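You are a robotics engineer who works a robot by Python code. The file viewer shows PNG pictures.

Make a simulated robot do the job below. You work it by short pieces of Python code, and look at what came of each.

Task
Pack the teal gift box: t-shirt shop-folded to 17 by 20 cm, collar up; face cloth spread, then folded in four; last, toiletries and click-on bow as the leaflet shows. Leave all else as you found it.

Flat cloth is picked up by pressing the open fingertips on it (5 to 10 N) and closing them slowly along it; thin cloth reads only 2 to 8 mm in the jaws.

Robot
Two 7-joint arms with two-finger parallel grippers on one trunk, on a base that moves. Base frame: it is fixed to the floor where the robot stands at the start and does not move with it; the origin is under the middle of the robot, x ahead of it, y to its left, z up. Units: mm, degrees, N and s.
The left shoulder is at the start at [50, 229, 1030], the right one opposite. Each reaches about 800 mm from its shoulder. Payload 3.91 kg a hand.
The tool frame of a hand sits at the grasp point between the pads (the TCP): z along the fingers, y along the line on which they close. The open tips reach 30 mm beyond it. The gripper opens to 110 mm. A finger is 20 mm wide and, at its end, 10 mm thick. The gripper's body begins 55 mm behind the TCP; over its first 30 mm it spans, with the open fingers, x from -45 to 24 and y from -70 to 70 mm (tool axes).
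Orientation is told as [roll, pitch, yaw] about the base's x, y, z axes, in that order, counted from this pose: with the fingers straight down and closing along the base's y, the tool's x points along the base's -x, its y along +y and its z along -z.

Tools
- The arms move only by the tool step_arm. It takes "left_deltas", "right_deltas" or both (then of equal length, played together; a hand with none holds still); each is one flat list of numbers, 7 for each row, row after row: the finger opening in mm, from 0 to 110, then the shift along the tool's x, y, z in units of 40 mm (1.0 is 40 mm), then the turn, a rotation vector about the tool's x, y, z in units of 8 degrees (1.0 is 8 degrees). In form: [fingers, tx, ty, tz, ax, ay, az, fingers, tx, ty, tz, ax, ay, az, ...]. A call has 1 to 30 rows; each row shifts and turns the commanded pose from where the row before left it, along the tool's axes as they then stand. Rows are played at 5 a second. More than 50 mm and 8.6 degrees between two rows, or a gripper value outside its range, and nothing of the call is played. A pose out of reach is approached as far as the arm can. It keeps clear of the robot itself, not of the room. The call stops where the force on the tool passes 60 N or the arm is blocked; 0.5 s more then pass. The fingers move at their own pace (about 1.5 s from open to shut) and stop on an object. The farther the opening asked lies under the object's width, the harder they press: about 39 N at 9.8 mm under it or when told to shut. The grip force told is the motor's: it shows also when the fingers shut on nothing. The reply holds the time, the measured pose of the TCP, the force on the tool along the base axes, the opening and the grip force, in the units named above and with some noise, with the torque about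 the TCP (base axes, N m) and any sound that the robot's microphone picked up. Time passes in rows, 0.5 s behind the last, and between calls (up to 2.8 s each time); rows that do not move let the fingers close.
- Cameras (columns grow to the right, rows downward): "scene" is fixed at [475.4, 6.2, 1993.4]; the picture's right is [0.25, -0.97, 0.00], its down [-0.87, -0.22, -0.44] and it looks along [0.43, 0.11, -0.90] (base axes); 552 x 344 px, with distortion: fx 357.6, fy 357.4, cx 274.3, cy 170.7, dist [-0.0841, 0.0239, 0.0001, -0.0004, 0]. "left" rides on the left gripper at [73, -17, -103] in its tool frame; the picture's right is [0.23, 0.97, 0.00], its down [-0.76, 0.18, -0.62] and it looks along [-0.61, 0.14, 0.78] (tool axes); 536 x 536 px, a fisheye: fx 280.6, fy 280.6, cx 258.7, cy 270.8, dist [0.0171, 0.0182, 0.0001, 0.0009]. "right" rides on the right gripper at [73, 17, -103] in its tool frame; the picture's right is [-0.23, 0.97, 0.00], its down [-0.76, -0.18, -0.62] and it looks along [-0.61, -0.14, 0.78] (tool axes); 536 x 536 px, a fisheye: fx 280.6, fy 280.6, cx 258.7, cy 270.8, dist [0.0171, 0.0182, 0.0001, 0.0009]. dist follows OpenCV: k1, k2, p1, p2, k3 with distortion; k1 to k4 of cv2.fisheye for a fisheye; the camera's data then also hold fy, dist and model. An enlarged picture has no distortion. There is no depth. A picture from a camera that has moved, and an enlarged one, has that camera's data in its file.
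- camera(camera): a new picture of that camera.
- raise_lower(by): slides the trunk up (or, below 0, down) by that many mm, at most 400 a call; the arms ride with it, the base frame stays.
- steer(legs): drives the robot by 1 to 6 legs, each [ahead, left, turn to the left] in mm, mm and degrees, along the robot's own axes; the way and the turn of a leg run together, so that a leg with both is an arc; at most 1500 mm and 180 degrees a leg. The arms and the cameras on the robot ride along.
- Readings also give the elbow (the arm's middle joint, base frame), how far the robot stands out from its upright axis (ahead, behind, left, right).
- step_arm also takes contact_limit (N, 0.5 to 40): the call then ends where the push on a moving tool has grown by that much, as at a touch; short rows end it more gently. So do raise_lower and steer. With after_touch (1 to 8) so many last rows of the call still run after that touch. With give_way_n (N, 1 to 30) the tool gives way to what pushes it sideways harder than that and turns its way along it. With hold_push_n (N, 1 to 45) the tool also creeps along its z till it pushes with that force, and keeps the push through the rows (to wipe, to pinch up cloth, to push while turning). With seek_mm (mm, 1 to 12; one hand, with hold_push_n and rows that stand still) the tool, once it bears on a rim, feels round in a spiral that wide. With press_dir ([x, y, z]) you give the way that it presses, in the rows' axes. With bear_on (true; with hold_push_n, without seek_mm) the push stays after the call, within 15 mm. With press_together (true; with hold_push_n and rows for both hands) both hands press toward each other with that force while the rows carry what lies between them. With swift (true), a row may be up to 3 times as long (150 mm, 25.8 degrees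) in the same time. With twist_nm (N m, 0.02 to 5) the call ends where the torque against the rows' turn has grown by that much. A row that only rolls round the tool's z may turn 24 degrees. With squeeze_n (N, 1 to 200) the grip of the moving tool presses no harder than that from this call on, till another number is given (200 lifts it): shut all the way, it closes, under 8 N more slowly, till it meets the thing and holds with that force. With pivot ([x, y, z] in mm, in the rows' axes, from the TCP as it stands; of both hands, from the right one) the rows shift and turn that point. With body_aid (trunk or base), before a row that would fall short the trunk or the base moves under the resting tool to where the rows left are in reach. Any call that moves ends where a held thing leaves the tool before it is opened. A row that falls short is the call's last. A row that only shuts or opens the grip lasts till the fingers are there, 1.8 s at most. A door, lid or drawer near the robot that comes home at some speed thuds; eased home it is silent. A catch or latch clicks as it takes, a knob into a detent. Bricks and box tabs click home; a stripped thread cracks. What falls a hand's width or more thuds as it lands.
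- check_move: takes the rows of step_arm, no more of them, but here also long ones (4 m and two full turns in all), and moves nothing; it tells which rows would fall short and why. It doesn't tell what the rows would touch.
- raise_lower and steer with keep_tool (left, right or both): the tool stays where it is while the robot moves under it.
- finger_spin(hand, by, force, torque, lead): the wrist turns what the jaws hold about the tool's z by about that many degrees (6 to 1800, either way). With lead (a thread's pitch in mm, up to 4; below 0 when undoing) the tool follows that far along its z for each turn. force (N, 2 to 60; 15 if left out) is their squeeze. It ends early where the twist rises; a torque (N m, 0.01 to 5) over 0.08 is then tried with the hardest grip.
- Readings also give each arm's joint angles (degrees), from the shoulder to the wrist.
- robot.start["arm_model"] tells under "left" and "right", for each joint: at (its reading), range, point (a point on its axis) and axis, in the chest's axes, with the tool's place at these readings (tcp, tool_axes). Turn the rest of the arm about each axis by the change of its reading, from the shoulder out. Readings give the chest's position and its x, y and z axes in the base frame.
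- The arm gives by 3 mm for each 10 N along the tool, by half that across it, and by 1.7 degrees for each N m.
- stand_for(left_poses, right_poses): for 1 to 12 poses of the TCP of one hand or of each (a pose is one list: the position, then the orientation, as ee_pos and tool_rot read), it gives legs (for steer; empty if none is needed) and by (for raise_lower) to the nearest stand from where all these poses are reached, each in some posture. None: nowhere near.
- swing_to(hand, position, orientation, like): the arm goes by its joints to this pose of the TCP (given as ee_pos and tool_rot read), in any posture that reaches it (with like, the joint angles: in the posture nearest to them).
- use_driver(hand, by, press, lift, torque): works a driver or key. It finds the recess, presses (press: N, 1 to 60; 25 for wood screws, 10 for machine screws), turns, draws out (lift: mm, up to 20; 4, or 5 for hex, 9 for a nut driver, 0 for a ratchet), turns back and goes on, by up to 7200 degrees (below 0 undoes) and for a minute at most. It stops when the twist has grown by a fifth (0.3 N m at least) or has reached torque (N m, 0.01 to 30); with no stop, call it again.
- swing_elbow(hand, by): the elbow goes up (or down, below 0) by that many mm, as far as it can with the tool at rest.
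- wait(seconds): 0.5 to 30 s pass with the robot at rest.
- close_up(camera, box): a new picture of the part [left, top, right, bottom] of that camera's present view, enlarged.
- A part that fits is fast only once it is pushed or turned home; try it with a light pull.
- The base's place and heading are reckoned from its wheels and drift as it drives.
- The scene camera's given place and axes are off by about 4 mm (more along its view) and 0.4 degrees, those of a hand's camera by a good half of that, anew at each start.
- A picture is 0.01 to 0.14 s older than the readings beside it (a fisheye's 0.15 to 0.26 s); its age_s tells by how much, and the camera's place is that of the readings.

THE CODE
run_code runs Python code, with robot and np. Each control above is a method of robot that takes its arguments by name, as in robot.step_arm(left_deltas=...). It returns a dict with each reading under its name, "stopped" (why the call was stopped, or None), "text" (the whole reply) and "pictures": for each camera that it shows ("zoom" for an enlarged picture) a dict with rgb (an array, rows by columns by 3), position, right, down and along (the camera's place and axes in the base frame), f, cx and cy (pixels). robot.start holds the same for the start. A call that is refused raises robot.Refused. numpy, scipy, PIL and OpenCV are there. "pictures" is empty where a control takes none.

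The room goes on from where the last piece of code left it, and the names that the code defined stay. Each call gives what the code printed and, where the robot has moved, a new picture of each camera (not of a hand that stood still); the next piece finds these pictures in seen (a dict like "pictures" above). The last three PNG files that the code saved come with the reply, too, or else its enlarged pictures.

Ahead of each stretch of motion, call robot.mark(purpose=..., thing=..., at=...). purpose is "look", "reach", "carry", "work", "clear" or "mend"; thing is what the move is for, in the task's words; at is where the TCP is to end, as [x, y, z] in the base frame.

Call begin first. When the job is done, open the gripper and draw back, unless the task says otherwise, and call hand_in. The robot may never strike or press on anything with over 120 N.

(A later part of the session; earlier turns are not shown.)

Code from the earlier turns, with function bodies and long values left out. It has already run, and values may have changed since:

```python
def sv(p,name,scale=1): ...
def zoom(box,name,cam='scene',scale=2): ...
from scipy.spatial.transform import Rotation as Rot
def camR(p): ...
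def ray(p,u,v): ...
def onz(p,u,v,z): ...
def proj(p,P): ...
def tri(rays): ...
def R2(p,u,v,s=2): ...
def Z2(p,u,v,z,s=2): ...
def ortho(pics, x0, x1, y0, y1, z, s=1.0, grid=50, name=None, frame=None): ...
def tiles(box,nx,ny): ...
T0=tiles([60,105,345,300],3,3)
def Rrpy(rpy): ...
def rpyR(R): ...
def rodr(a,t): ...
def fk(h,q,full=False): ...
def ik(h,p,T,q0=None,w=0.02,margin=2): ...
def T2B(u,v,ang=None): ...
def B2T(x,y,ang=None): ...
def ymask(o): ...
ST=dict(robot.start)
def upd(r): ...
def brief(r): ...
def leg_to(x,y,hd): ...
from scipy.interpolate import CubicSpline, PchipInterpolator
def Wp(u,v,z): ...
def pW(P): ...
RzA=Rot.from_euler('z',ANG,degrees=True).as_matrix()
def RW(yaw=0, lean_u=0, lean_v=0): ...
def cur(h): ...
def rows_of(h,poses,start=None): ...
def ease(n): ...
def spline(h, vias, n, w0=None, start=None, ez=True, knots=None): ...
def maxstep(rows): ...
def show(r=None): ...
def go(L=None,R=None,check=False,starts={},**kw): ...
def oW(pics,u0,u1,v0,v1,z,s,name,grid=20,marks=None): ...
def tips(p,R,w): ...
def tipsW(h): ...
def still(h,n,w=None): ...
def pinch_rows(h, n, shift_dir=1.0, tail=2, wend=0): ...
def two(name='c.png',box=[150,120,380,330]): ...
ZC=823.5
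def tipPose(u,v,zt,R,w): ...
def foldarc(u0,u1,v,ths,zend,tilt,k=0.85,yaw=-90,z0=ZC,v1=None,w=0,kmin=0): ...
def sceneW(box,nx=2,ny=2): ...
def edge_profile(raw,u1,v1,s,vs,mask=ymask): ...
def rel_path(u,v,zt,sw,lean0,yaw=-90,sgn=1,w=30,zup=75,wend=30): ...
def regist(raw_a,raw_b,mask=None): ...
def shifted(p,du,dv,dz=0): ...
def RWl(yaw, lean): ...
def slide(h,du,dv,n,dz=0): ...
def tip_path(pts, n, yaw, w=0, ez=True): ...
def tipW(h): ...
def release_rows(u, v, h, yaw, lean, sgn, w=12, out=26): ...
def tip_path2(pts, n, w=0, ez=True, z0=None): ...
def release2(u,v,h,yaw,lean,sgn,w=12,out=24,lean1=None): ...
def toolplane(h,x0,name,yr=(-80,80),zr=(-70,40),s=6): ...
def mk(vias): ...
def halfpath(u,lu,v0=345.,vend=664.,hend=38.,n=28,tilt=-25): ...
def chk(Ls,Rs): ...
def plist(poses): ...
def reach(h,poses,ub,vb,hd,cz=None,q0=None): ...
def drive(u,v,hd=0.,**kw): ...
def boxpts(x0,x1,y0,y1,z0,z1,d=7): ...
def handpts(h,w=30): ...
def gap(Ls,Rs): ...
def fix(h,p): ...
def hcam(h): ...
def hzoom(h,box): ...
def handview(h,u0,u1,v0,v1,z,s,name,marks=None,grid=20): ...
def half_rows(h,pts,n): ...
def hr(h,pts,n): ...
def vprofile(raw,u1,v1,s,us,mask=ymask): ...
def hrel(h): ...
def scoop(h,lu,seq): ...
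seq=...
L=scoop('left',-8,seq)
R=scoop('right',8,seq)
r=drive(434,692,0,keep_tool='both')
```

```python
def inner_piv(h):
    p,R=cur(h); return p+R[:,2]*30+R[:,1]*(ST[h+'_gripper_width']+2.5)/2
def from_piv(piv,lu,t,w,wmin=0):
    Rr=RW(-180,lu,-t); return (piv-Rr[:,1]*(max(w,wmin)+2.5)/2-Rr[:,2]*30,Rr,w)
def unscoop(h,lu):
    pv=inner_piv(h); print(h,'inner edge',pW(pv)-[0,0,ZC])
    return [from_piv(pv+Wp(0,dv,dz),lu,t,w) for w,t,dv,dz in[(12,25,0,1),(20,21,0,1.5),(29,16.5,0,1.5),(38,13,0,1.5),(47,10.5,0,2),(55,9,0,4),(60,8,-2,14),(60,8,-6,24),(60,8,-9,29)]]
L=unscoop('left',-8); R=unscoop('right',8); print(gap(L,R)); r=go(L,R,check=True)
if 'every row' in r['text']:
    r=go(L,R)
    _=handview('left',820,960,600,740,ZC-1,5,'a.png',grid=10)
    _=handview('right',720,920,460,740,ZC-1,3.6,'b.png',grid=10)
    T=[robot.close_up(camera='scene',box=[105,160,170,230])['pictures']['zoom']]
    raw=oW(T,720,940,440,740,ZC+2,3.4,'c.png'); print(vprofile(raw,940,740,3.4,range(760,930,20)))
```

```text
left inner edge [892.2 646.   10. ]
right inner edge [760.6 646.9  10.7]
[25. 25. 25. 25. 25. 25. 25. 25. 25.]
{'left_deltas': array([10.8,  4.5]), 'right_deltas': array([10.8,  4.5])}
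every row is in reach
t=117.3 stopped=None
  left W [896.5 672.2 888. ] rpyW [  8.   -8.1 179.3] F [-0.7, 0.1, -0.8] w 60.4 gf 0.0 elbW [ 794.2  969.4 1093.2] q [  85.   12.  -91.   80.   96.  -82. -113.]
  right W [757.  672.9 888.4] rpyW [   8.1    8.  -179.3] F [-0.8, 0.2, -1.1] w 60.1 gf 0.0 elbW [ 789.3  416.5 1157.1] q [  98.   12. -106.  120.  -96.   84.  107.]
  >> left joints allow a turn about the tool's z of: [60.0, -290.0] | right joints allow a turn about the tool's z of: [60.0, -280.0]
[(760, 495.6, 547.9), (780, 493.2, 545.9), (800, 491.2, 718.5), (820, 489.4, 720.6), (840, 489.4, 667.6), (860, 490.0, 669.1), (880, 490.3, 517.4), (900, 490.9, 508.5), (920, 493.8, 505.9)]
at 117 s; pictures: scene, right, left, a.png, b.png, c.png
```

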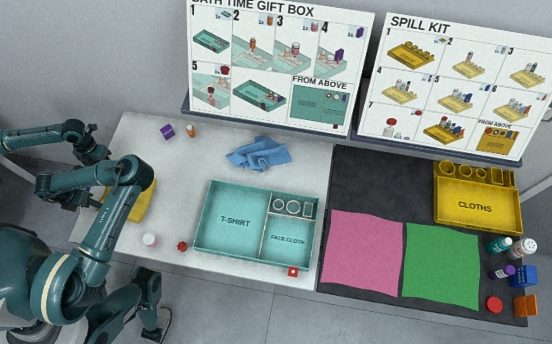

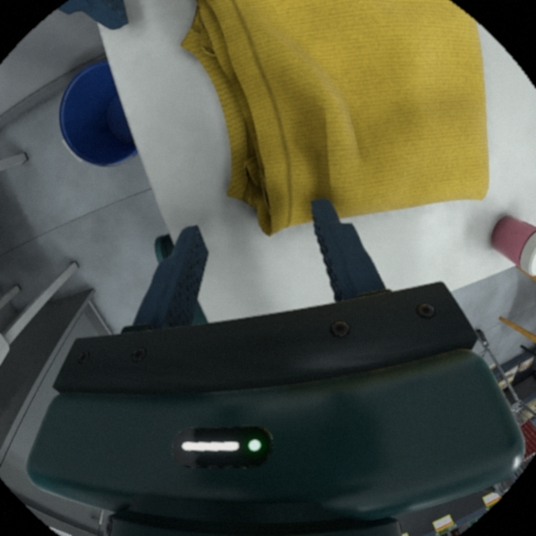

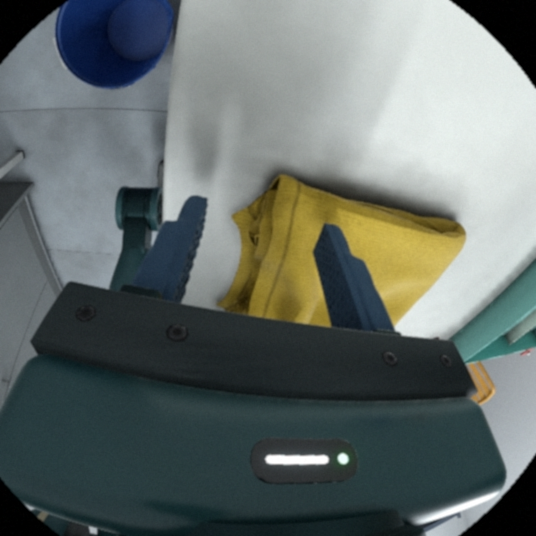

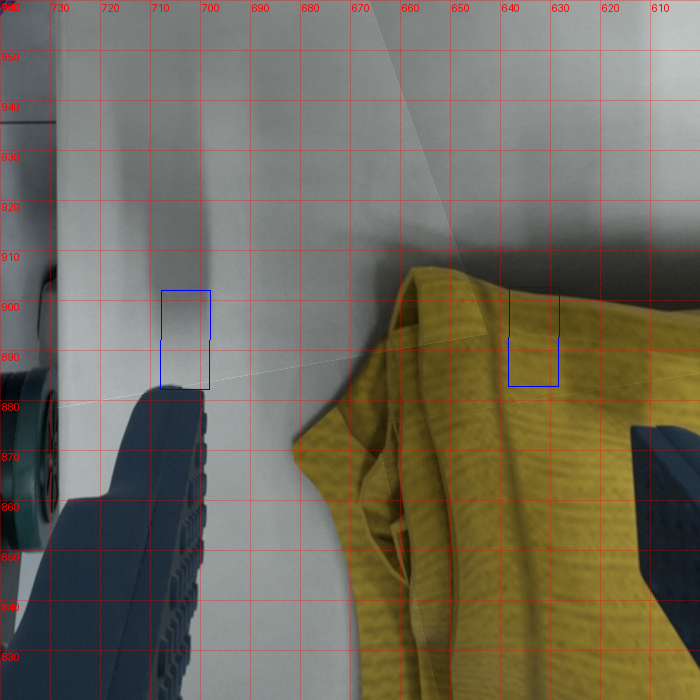

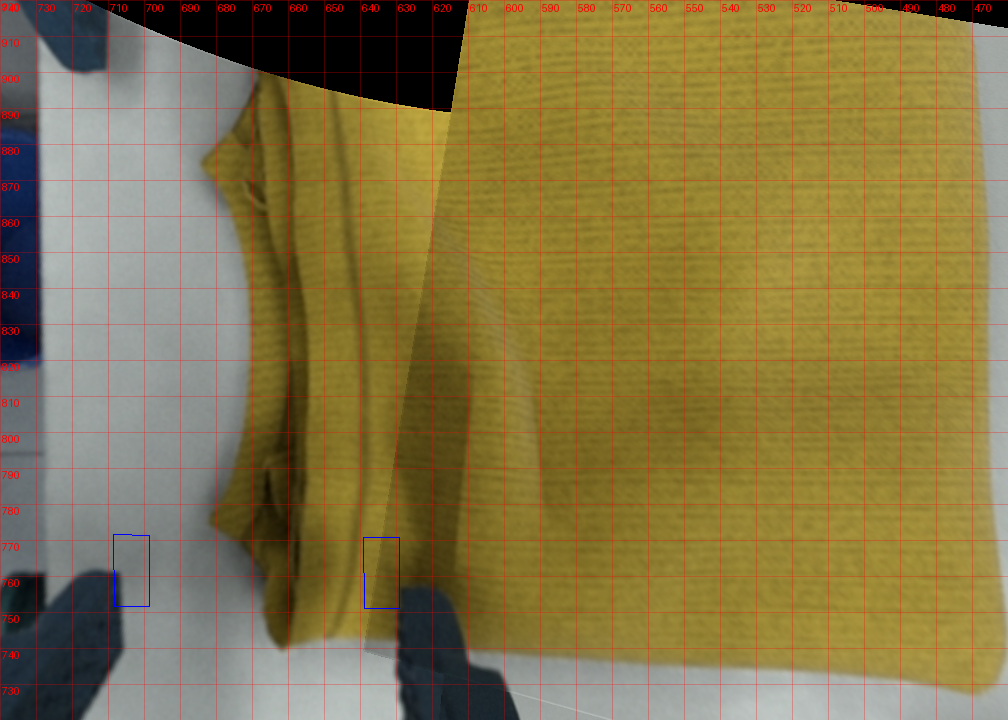

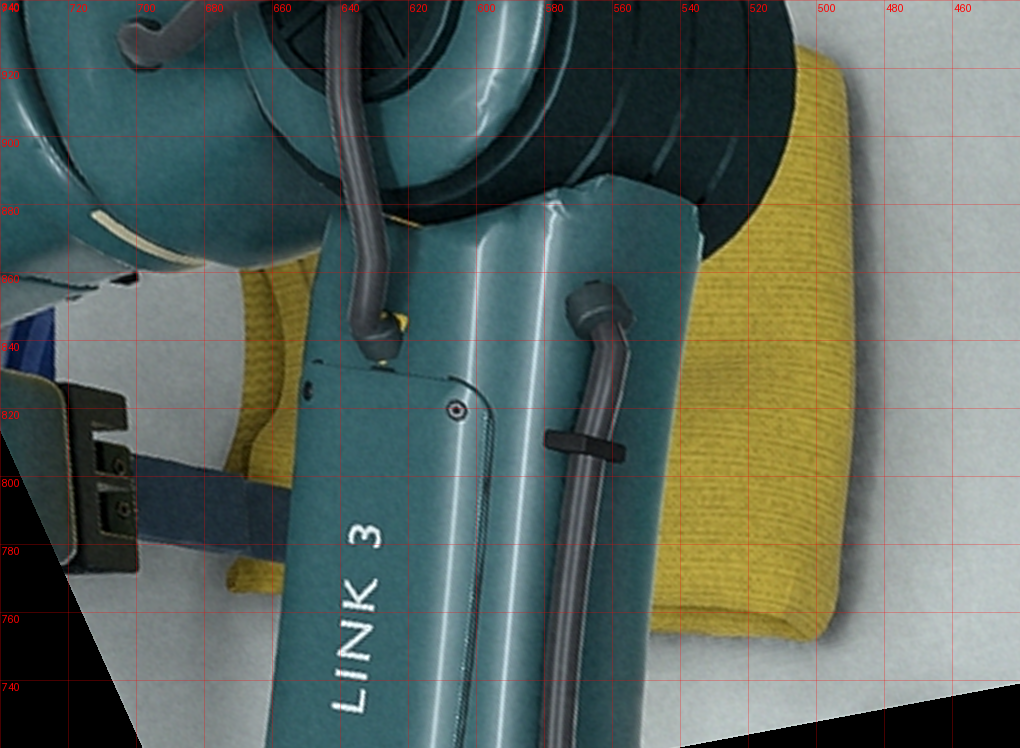

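```python
L=spline('left',[from_piv(Wp(889,632,ZC+19),-8,6,60)],4); R=spline('right',[from_piv(Wp(760,632,ZC+19),8,6,60)],4)
r=go(L,R)
r=go(still('left',6),still('right',6),hold_push_n=5)
pl,pr=pW(inner_piv('left')),pW(inner_piv('right')); print(pl,pr)
r=go(slide('left',0,720-pl[1],12),slide('right',0,720-pr[1],12),hold_push_n=5)
print(pW(inner_piv('left')),pW(inner_piv('right')))
_=handview('left',820,960,670,810,ZC-1,5,'a.png',grid=10)
_=handview('right',720,920,600,810,ZC-1,4,'b.png',grid=10)
two(box=[100,80,400,330])
```

```text
t=118.6 stopped=None
  left W [892.9 666.5 867.8] rpyW [  6.4  -7.9 179.4] F [-0.9, 0.0, -0.2] w 60.4 gf 0.1 elbW [ 794.9  959.2 1087.9] q [  84.   10.  -94.   79.   95.  -81. -112.]
  right W [756.  666.4 869. ] rpyW [   5.9    8.  -179.6] F [-0.7, 0.1, -0.9] w 60.1 gf 0.0 elbW [ 788.4  404.6 1145. ] q [  96.   15. -108.  121. -100.   81.  107.]
  >> left joints allow a turn about the tool's z of: [60.0, -310.0] | right joints allow a turn about the tool's z of: [70.0, -280.0]
t=120.3 stopped=None
  left W [891.5 664.4 856.7] rpyW [  6.1  -7.9 179.6] F [-0.2, 0.6, 2.4] w 60.4 gf 0.0 elbW [ 794.4  956.3 1082.1] q [  83.   10.  -95.   78.   94.  -80. -112.]
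  right W [757.4 665.9 857.5] rpyW [   6.     8.  -179.7] F [-1.6, 0.2, 0.6] w 60.1 gf 0.1 elbW [ 789.5  405.7 1136.9] q [  94.   14. -109.  120. -102.   80.  107.]
  >> left joints allow a turn about the tool's z of: [60.0, -310.0] | right joints allow a turn about the tool's z of: [80.0, -280.0]
[887.6 630.  830.5] [761.3 631.7 831.2]
t=123.2 stopped=None
  left W [890.5 753.4 854.6] rpyW [  6.9  -7.7 179.5] F [-0.8, -1.6, 6.9] w 60.7 gf 1.0 elbW [ 773.5 1037.9 1080.2] q [  82.   26.  -94.   90.   93.  -80. -116.]
  right W [757.6 752.9 854.1] rpyW [   6.4    8.1 -179.6] F [-0.6, -2.0, 6.5] w 60.4 gf 1.1 elbW [ 795.2  491.6 1122. ] q [  91.   -2. -106.  105.  -99.   83.  108.]
  >> left joints allow a turn about the tool's z of: [50.0, -290.0] | right joints allow a turn about the tool's z of: [70.0, -280.0]
[886.7 718.5 828.8] [761.5 718.3 828.1]
at 123 s; pictures: scene, right, left, a.png, b.png, c.png
```

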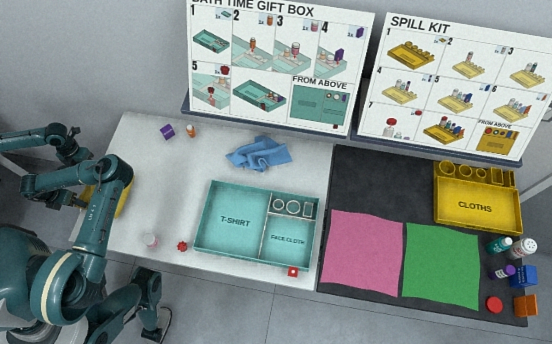

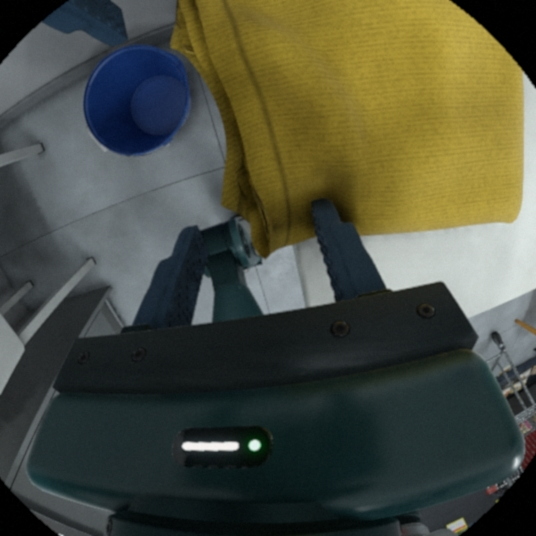

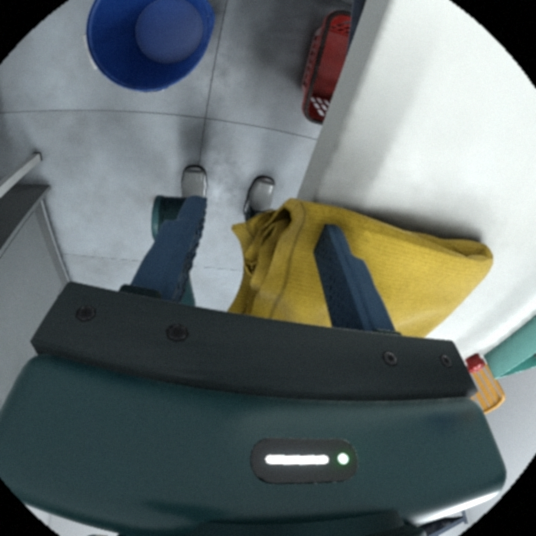

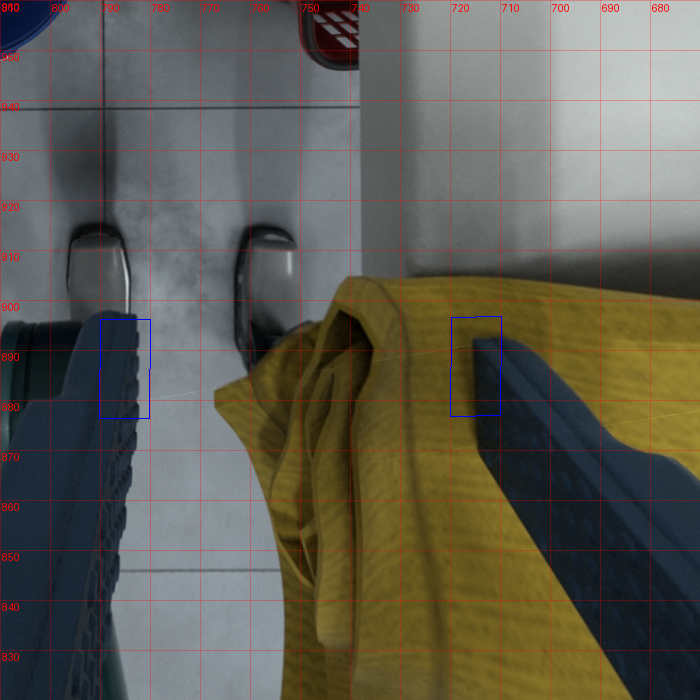

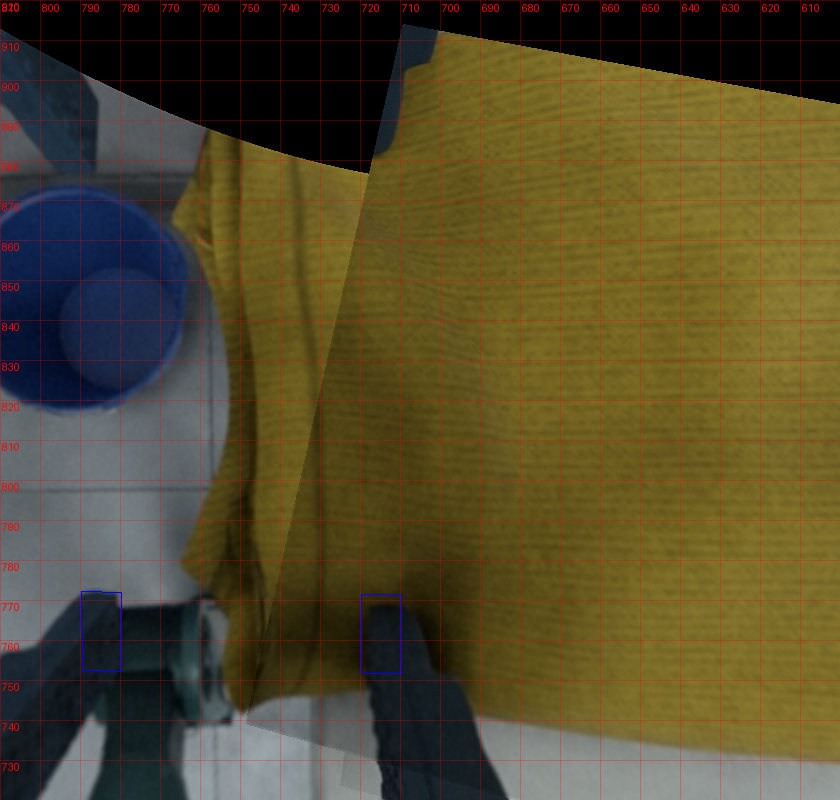

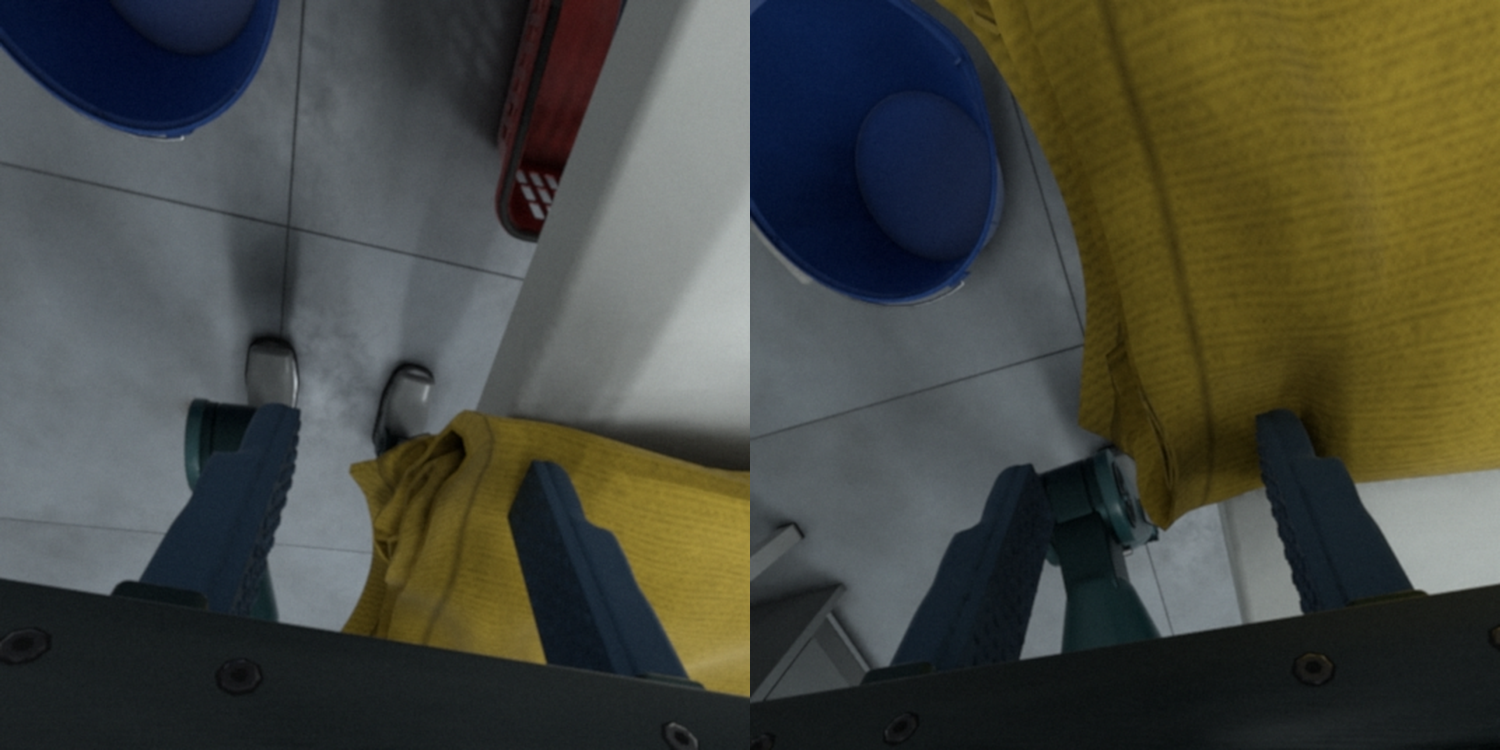

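```python
seq=[(60,11,0,0),(60,17,0,0),(59,23,0,0),(58,29,0,0.3),(56,34,0,0.6),(52,38,0,1),(45,38,0,1),(38,37,1,1),(31,36,2,1.5),(25,34,3,2),(19,32,4,3),(13,31,4.5,3.5),(7,31,4.5,3.5),(0,31,4.5,3.5),(0,31,4.5,3.5),(0,31,4.5,3.5)]
def scoop2(h,lu):
    pv=inner_piv(h); return [from_piv(pv+Wp(0,dv,dz),lu,t,w,wmin=7) for w,t,dv,dz in seq]
L=scoop2('left',-8); R=scoop2('right',8); print(gap(L,R)); r=go(L,R,check=True)
if 'every row' in r['text']:
    robot.mark(purpose='work',thing='folded t-shirt (grip all layers at the shoulders)',at=list(L[-1][0]))
    r=go(L,R); two(box=[100,40,400,330]); print(tipW('left'),tipW('right'))
```

```text
[18. 18. 17. 17. 16. 16. 16. 16. 17. 17. 18. 18. 18. 18. 18. 18.]
{'left_deltas': array([4.5, 6. ]), 'right_deltas': array([4.5, 6. ])}
every row is in reach
t=127.3 stopped=None
  left W [891.2 742.9 855.6] rpyW [ 30.8  -7.8 178.2] F [0.2, -0.8, 7.2] w 7.3 gf 29.9 elbW [ 743.6 1083.9 1044. ] q [  73.   35.  -85.   93.  100.  -65. -128.]
  right W [757.8 743.4 854.6] rpyW [  31.3    7.8 -178. ] F [-0.6, -1.3, 6.5] w 7.3 gf 29.3 elbW [ 779.5  564.5 1124. ] q [  92.  -15. -111.   89.  -88.  101.  104.]
  >> left joints allow a turn about the tool's z of: [40.0, -330.0] | right joints allow a turn about the tool's z of: [70.0, -270.0]
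[887.2 727.6   6.6] [761.8 727.9   5.7]
at 127 s; pictures: scene, right, left, c.png
```

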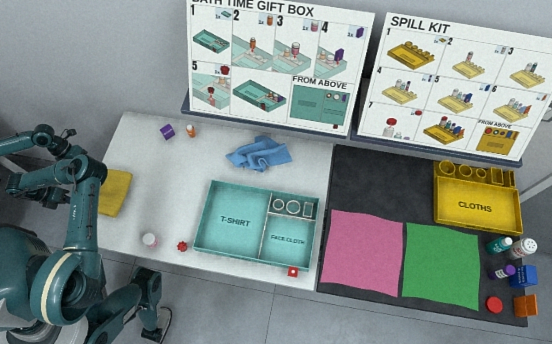

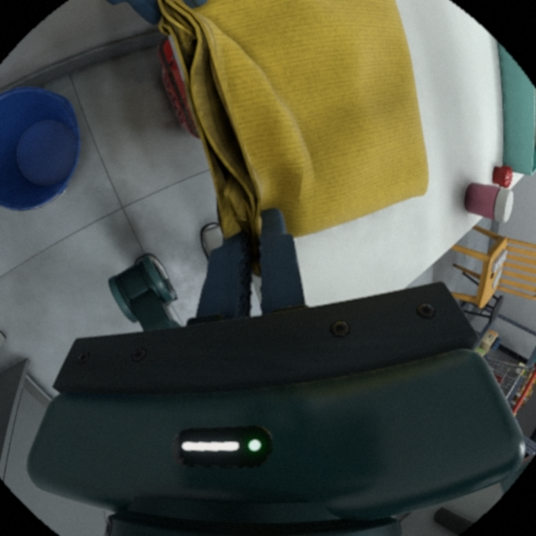

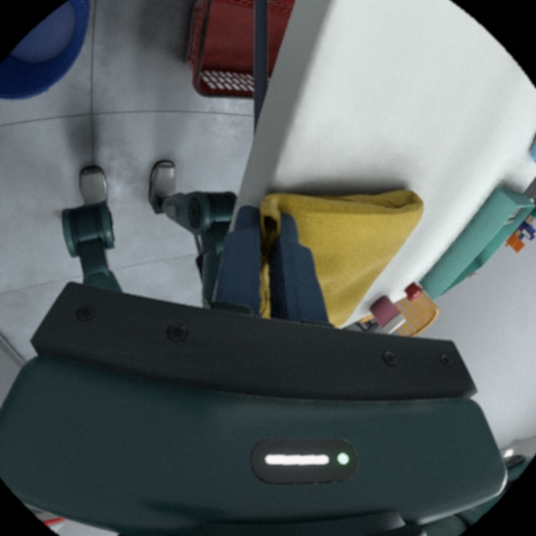

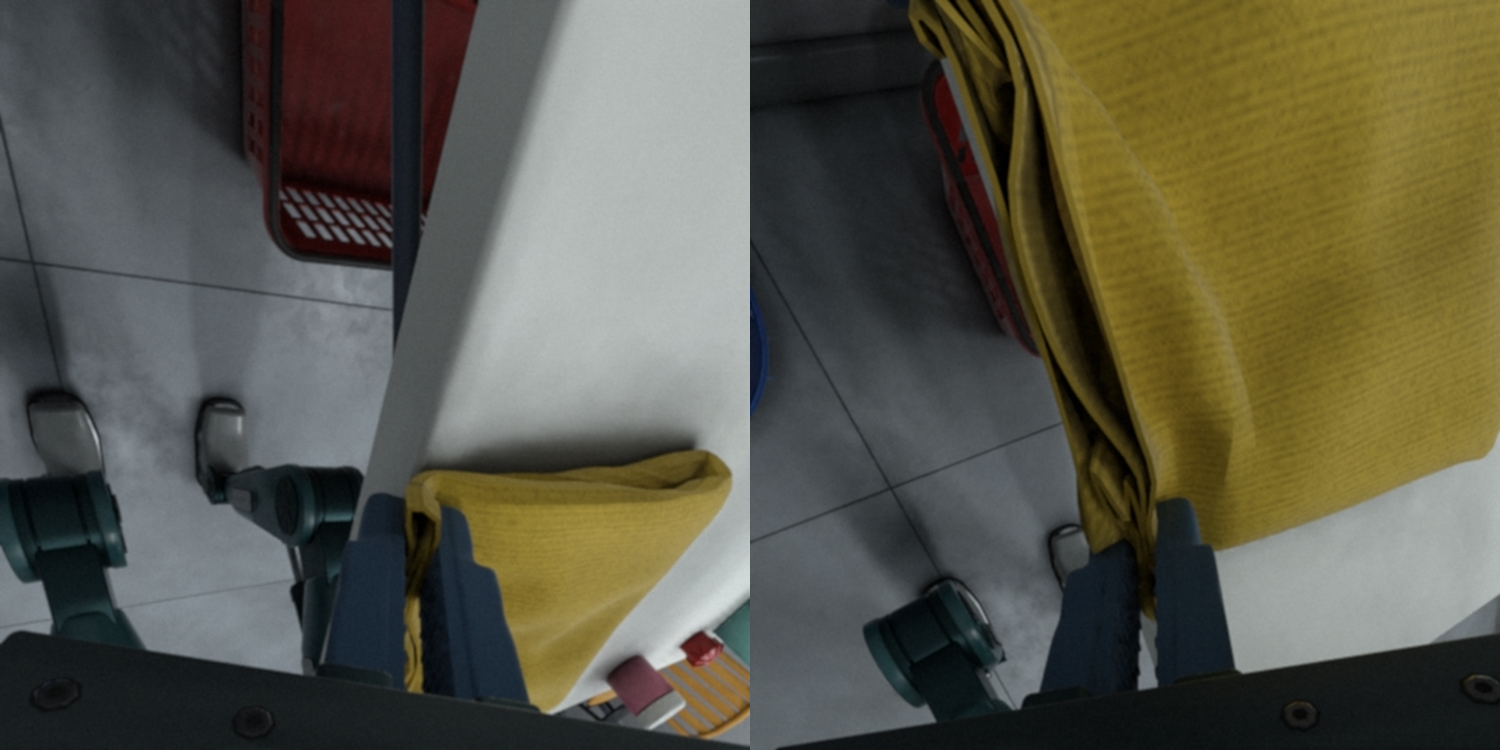

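```python
HS=(887.2-761.8)/2
def pair(cu,cv,h,rot,tilt,w=0,hs=None,lean=8):
    # rigid pair; rot=0: left hand far; rot=90: left hand on the left. tilt>0: fingers point toward tool +y
    hs=HS if hs is None else hs
    Q=Rot.from_euler('z',rot,degrees=True).as_matrix(); out=[]
    for sg in(1,-1):
        R=RzA@Q@RzA.T@RW(-180,-lean*sg,-tilt); d=Q@np.array([hs*sg,0,0])
        out.append(tipPose(cu+d[0],cv+d[1],ZC+h,R,w))
    return out
def pair_path(pts,n,ez=True):
    pts=np.array(pts,float); k=np.linspace(0,1,len(pts)); s=ease(n) if ez else np.arange(1,n+1)/n
    q=PchipInterpolator(k,pts)(np.clip(s,0,1)); P=[pair(*a) for a in q]
    return [p[0] for p in P],[p[1] for p in P]
L,R=pair_path([[824.5,727.7,6,0,31],[824.5,714,62,0,27],[824.5,672,122,0,17],[824.5,618,168,2,6],[820,602,215,18,0],[805,620,242,50,0],[785,655,245,90,0]],30)
print(gap(L,R).min()); r=go(L,R,check=True)
```

```text
19.0
{'left_deltas': array([21.4,  8.1]), 'right_deltas': array([22.2,  8.1])}
every row is in reach
at 127 s; pictures: scene
```

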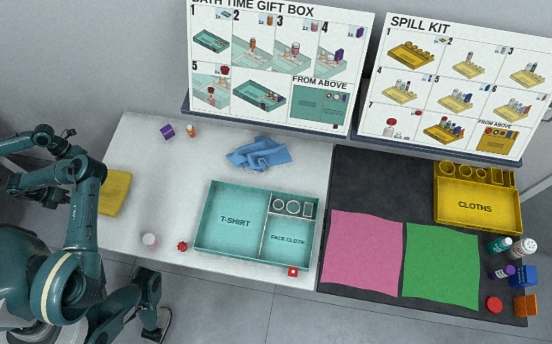

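```python
robot.mark(purpose='carry',thing='folded t-shirt (into the box)',at=list(Wp(862,240,865)))
r=go(L,R); print(tipW('left'),tipW('right'))
a=zoom([40,120,190,260],'a.png')
```

```text
t=133.7 stopped=None
  left W [ 784.4  721.5 1093.3] rpyW [ -0.3  -7.8 -90.2] F [0.1, -0.2, -0.1] w 6.3 gf 25.6 elbW [ 743.1 1043.9 1250. ] q [117.  26. -88. 110. 118. -86.  -5.]
  right W [ 787.4  586.  1094.1] rpyW [ -0.5   8.3 -89.9] F [-0.9, 0.2, -0.8] w 6.6 gf 26.0 elbW [ 727.4  282.4 1180.9] q [102.  40. -72. 116. -67. 100.  -8.]
  >> left joints allow a turn about the tool's z of: [170.0, -210.0] | right joints allow a turn about the tool's z of: [190.0, -170.0]
[784.2 717.5 240.1] [787.1 590.3 240.9]
a.png 2.39 times; it has an f, cx and cy of its own 853.0 667.0 125.2 (347, 552, 3)
at 134 s; pictures: scene, right, left, a.png
```

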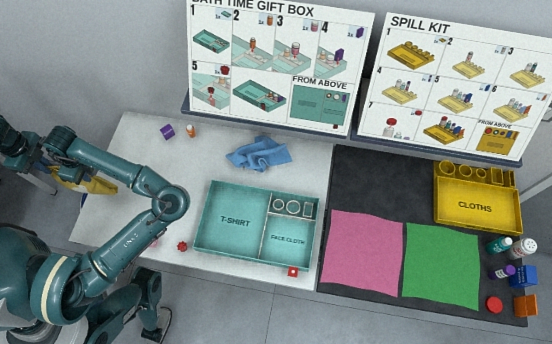

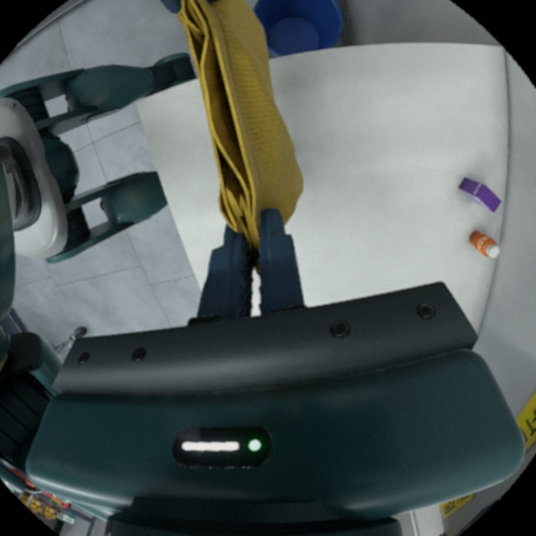

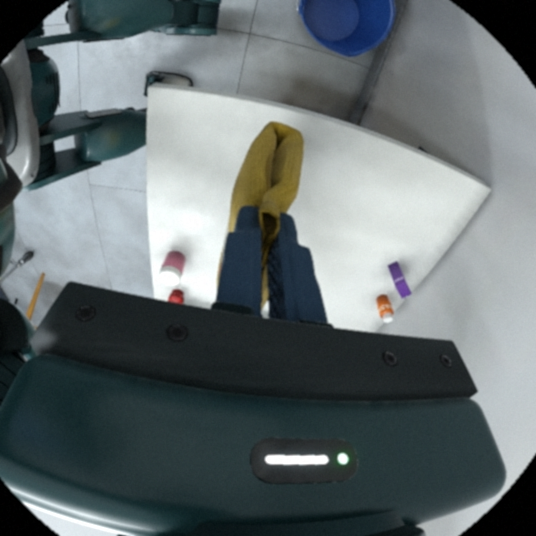

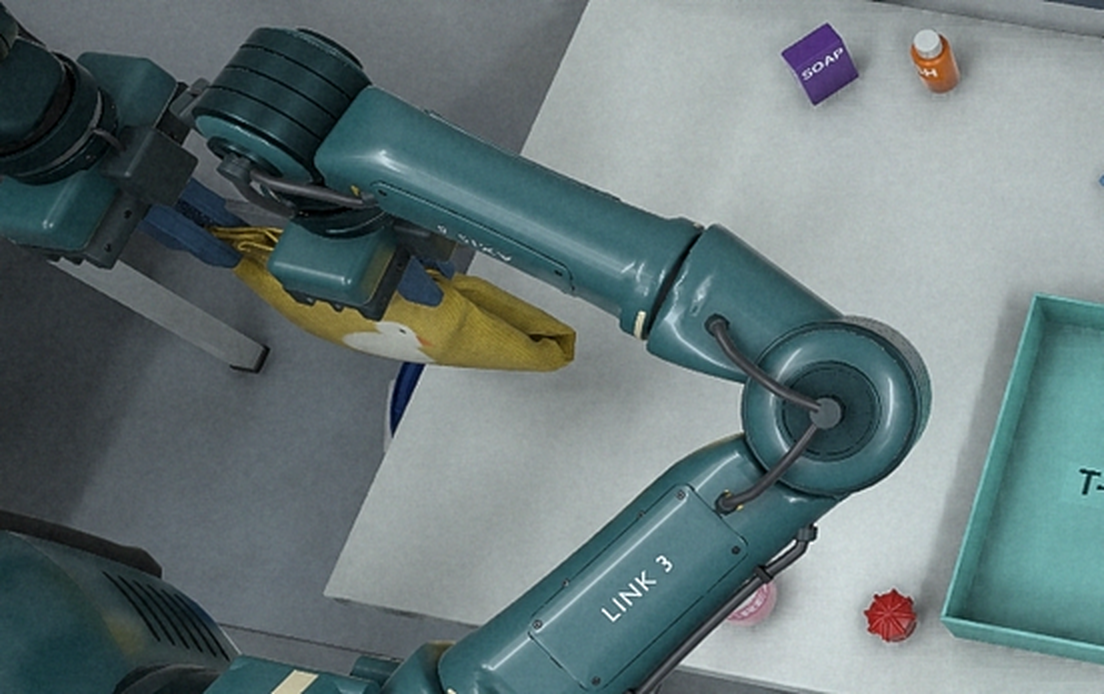

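```python
r=drive(432,222,0)
print(tipW('left'),tipW('right'))
BZ=869.
_=handview('left',660,960,30,330,BZ,3,'a.png')
_=handview('right',660,960,30,330,BZ,3,'b.png')
raw=oW(T0,660,980,-120,330,BZ,3,'c.png')
```

```text
t=138.6 stopped=None
  left W [ 783.3  253.6 1093.3] rpyW [ -0.3  -7.8 -89.4] F [0.0, 0.3, -0.6] w 6.3 gf 25.5 elbW [ 738.9  574.  1249.9] q [117.  26. -88. 110. 118. -86.  -5.]
  right W [ 787.6  118.1 1094. ] rpyW [ -0.5   8.3 -89.5] F [-0.5, 0.6, -0.9] w 6.6 gf 26.7 elbW [ 731.6 -186.9 1181. ] q [102.  40. -72. 116. -67. 100.  -8.]
  base W [435.5 226.6] hd 0.4
[783.2 249.6 240.1] [787.3 122.4 240.8]
at 139 s; pictures: scene, right, left, a.png, b.png, c.png
```

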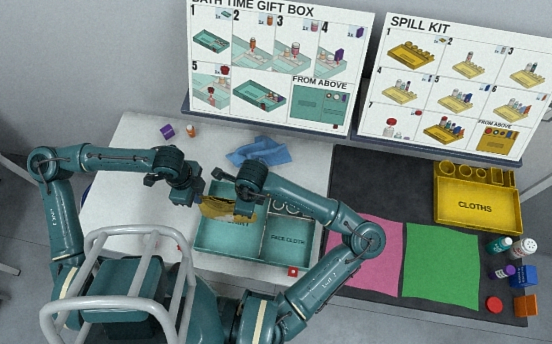

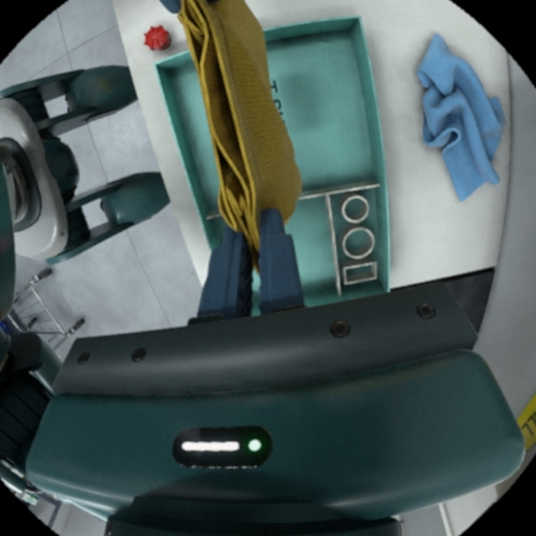

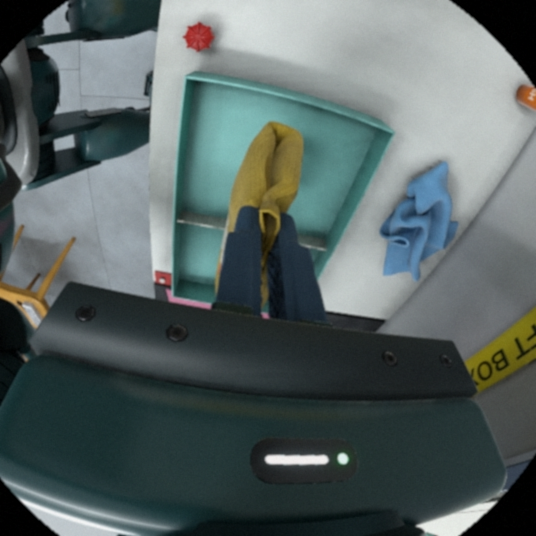

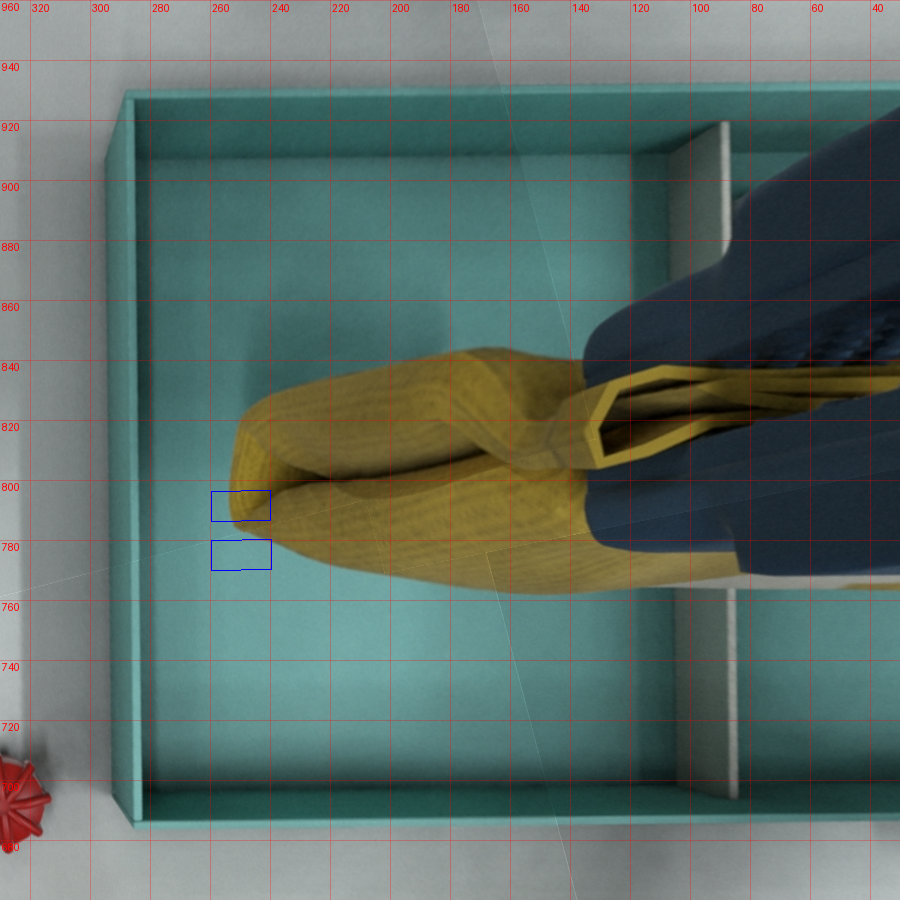

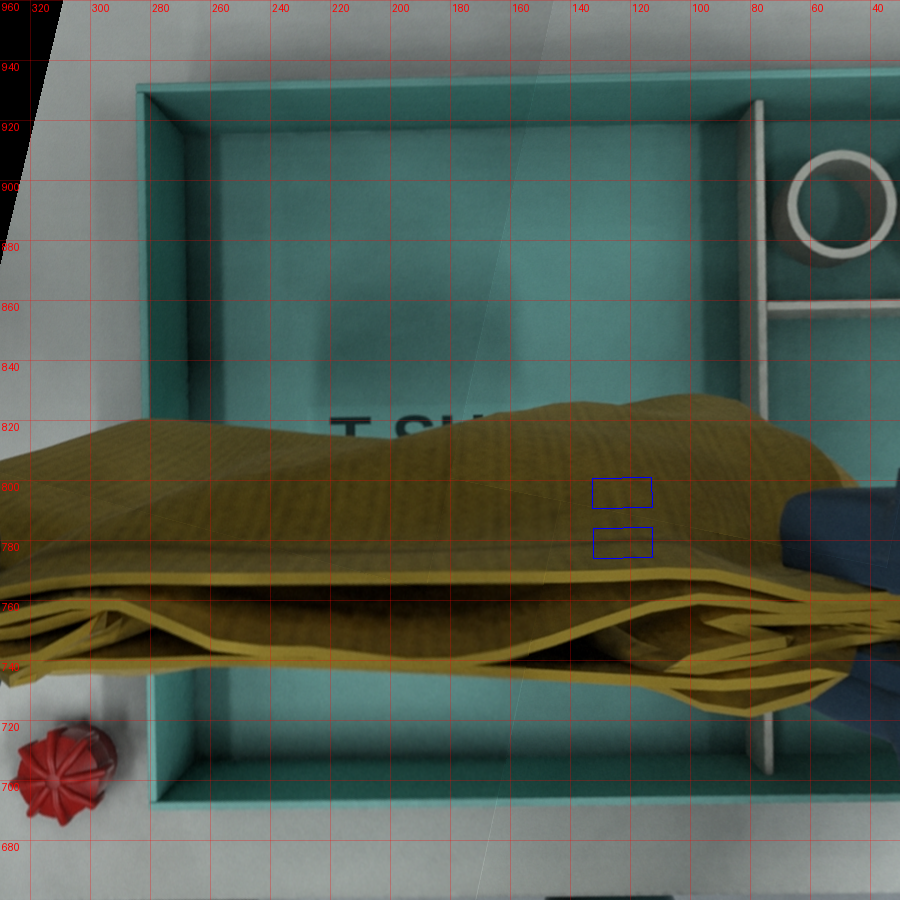

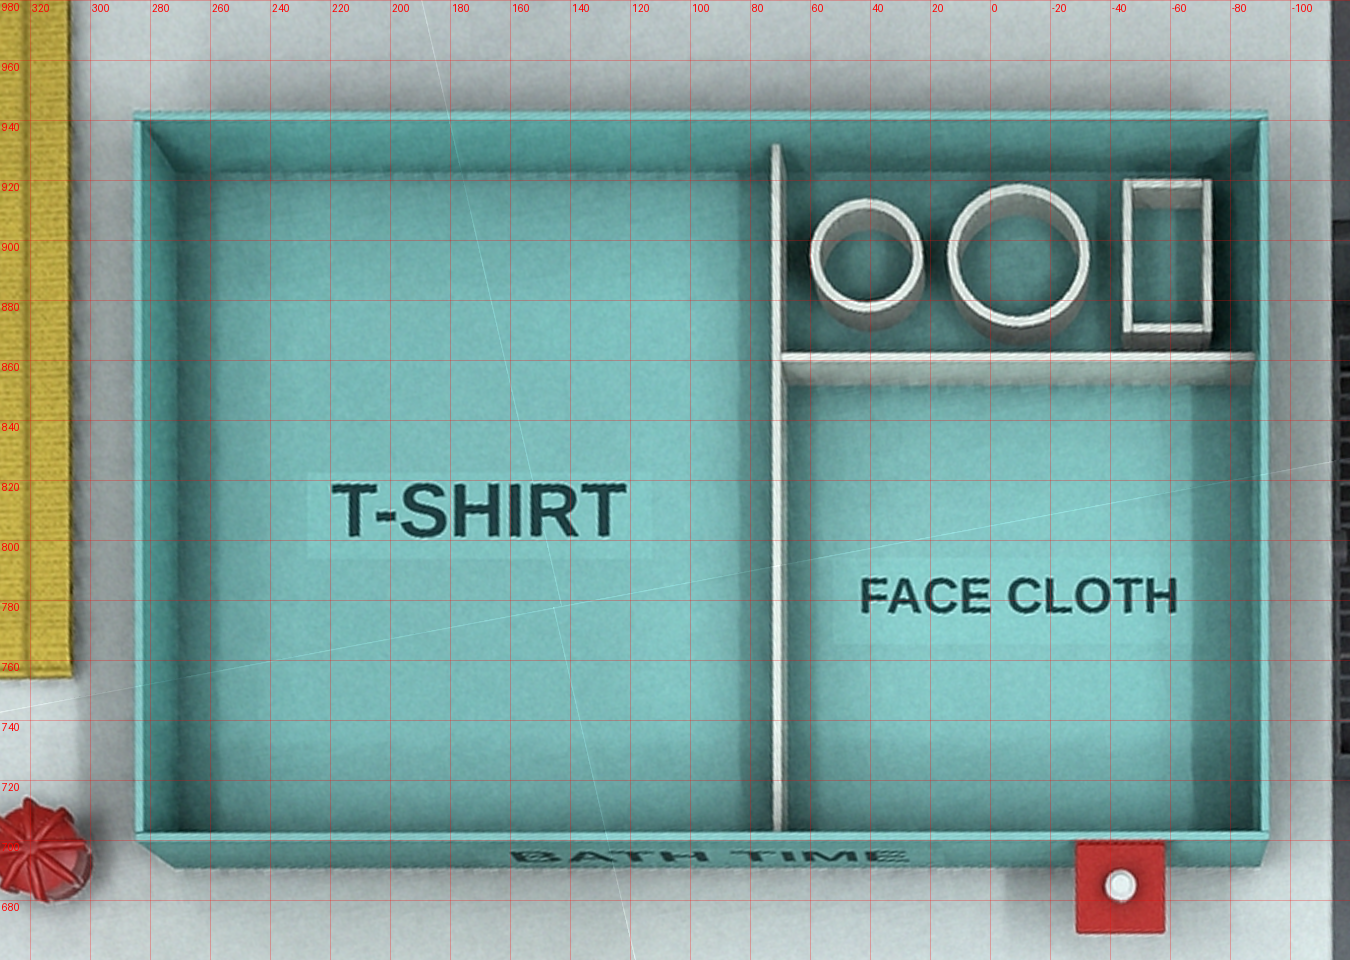

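```python
a=zoom([185,165,285,250],'a.png')
for hh in (80,):
    raw=oW(a,720,860,60,300,ZC+hh,4,'b.png'); print(vprofile(raw,860,300,4,range(770,850,10)))
```

```text
a.png 4.04 times; it has an f, cx and cy of its own 1444.7 436.1 23.2 (347, 552, 3)
[(800, 141.0, 268.0), (810, 103.5, 279.2), (820, 98.5, 287.0), (830, 101.0, 294.0), (840, 109.2, 285.0)]
at 139 s; pictures: a.png, b.png
```

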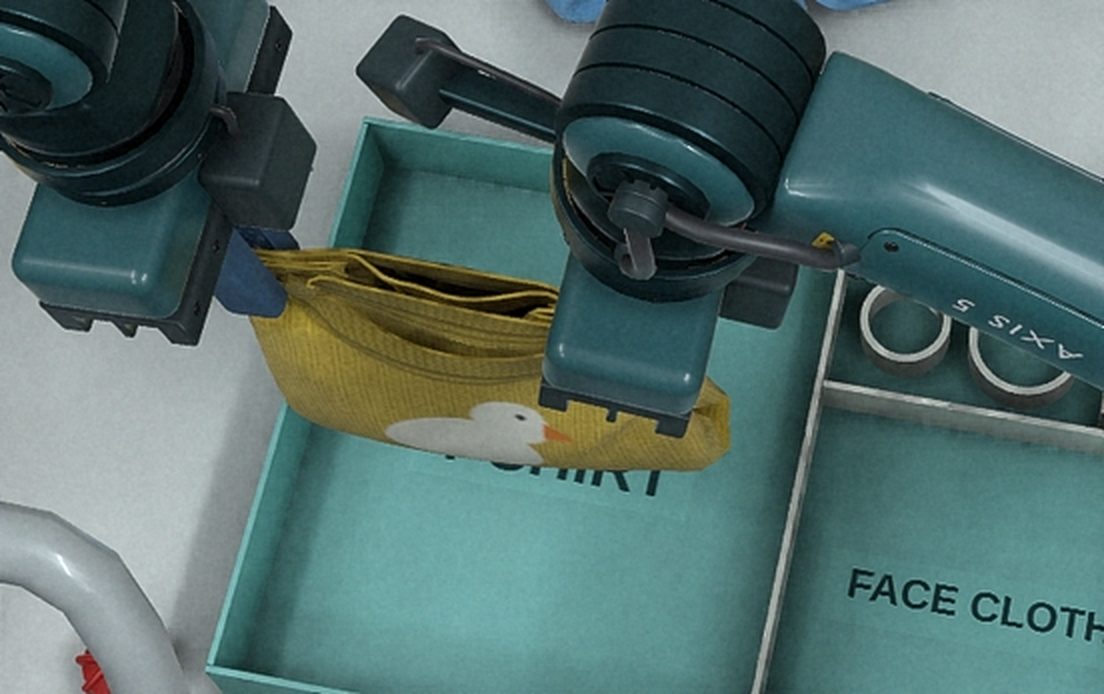

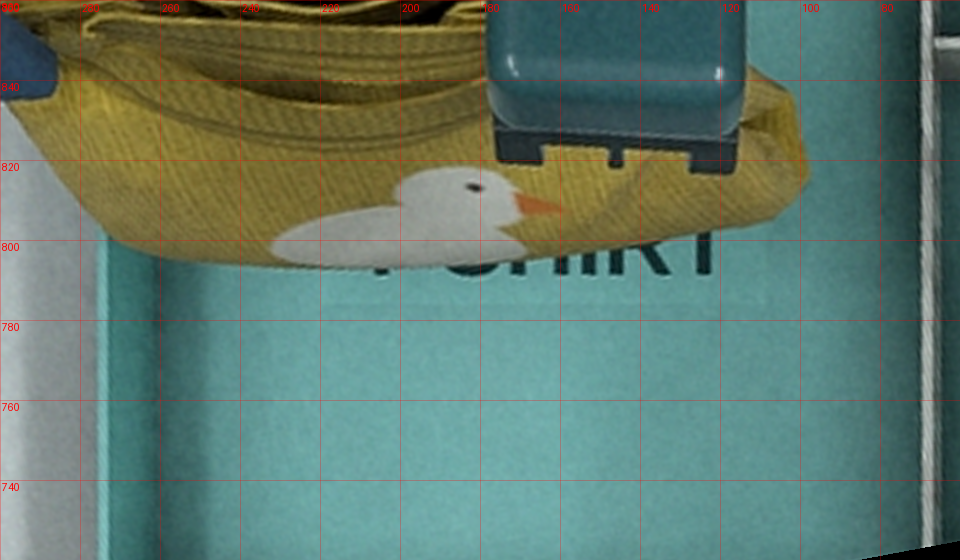

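```python
def pairpts(rows): return [[u,182.5,h,90,t] for u,h,t in rows]
pts=pairpts([(785,240.5,0),(742,222,-2),(722,190,-6),(729,158,-11),(754,127,-17),(791,90,-22),(828,54,-26),(858,25,-28)]); pts[0][1]=186
L,R=pair_path(pts,28); print(gap(L,R).min()); r=go(L,R,check=True)
if 'every row' in r['text']:
    r=go(L,R); print(tipW('left'),tipW('right'))
    a=zoom([185,165,285,270],'a.png')
    _=handview('left',670,950,60,310,ZC+12,3.2,'b.png')
    _=handview('right',670,950,60,310,ZC+12,3.2,'c.png')
```

```text
17.0
{'left_deltas': array([18.,  2.]), 'right_deltas': array([18.,  2.])}
every row is in reach
t=145.4 stopped=None
  left W [871.5 249.2 874.2] rpyW [-28.2  -7.4 -87.9] F [-0.3, -0.2, -0.3] w 6.3 gf 26.0 elbW [ 788.3  513.9 1101. ] q [  88.   15. -101.   73.  119.  -87.  -35.]
  right W [872.6 115.4 874.6] rpyW [-28.    7.6 -92.1] F [-1.0, 1.1, 0.2] w 6.6 gf 26.6 elbW [ 762.7 -135.8 1061.1] q [ 78.  29. -86.  81. -73.  97. -36.]
  >> left joints allow a turn about the tool's z of: [140.0, -230.0] | right joints allow a turn about the tool's z of: [230.0, -130.0]
[857.5 245.3  24.5] [858.7 119.4  24.8]
a.png 3.26 times; it has an f, cx and cy of its own 1167.0 405.6 18.8 (347, 552, 3)
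at 146 s; pictures: scene, right, left, a.png, b.png, c.png
```

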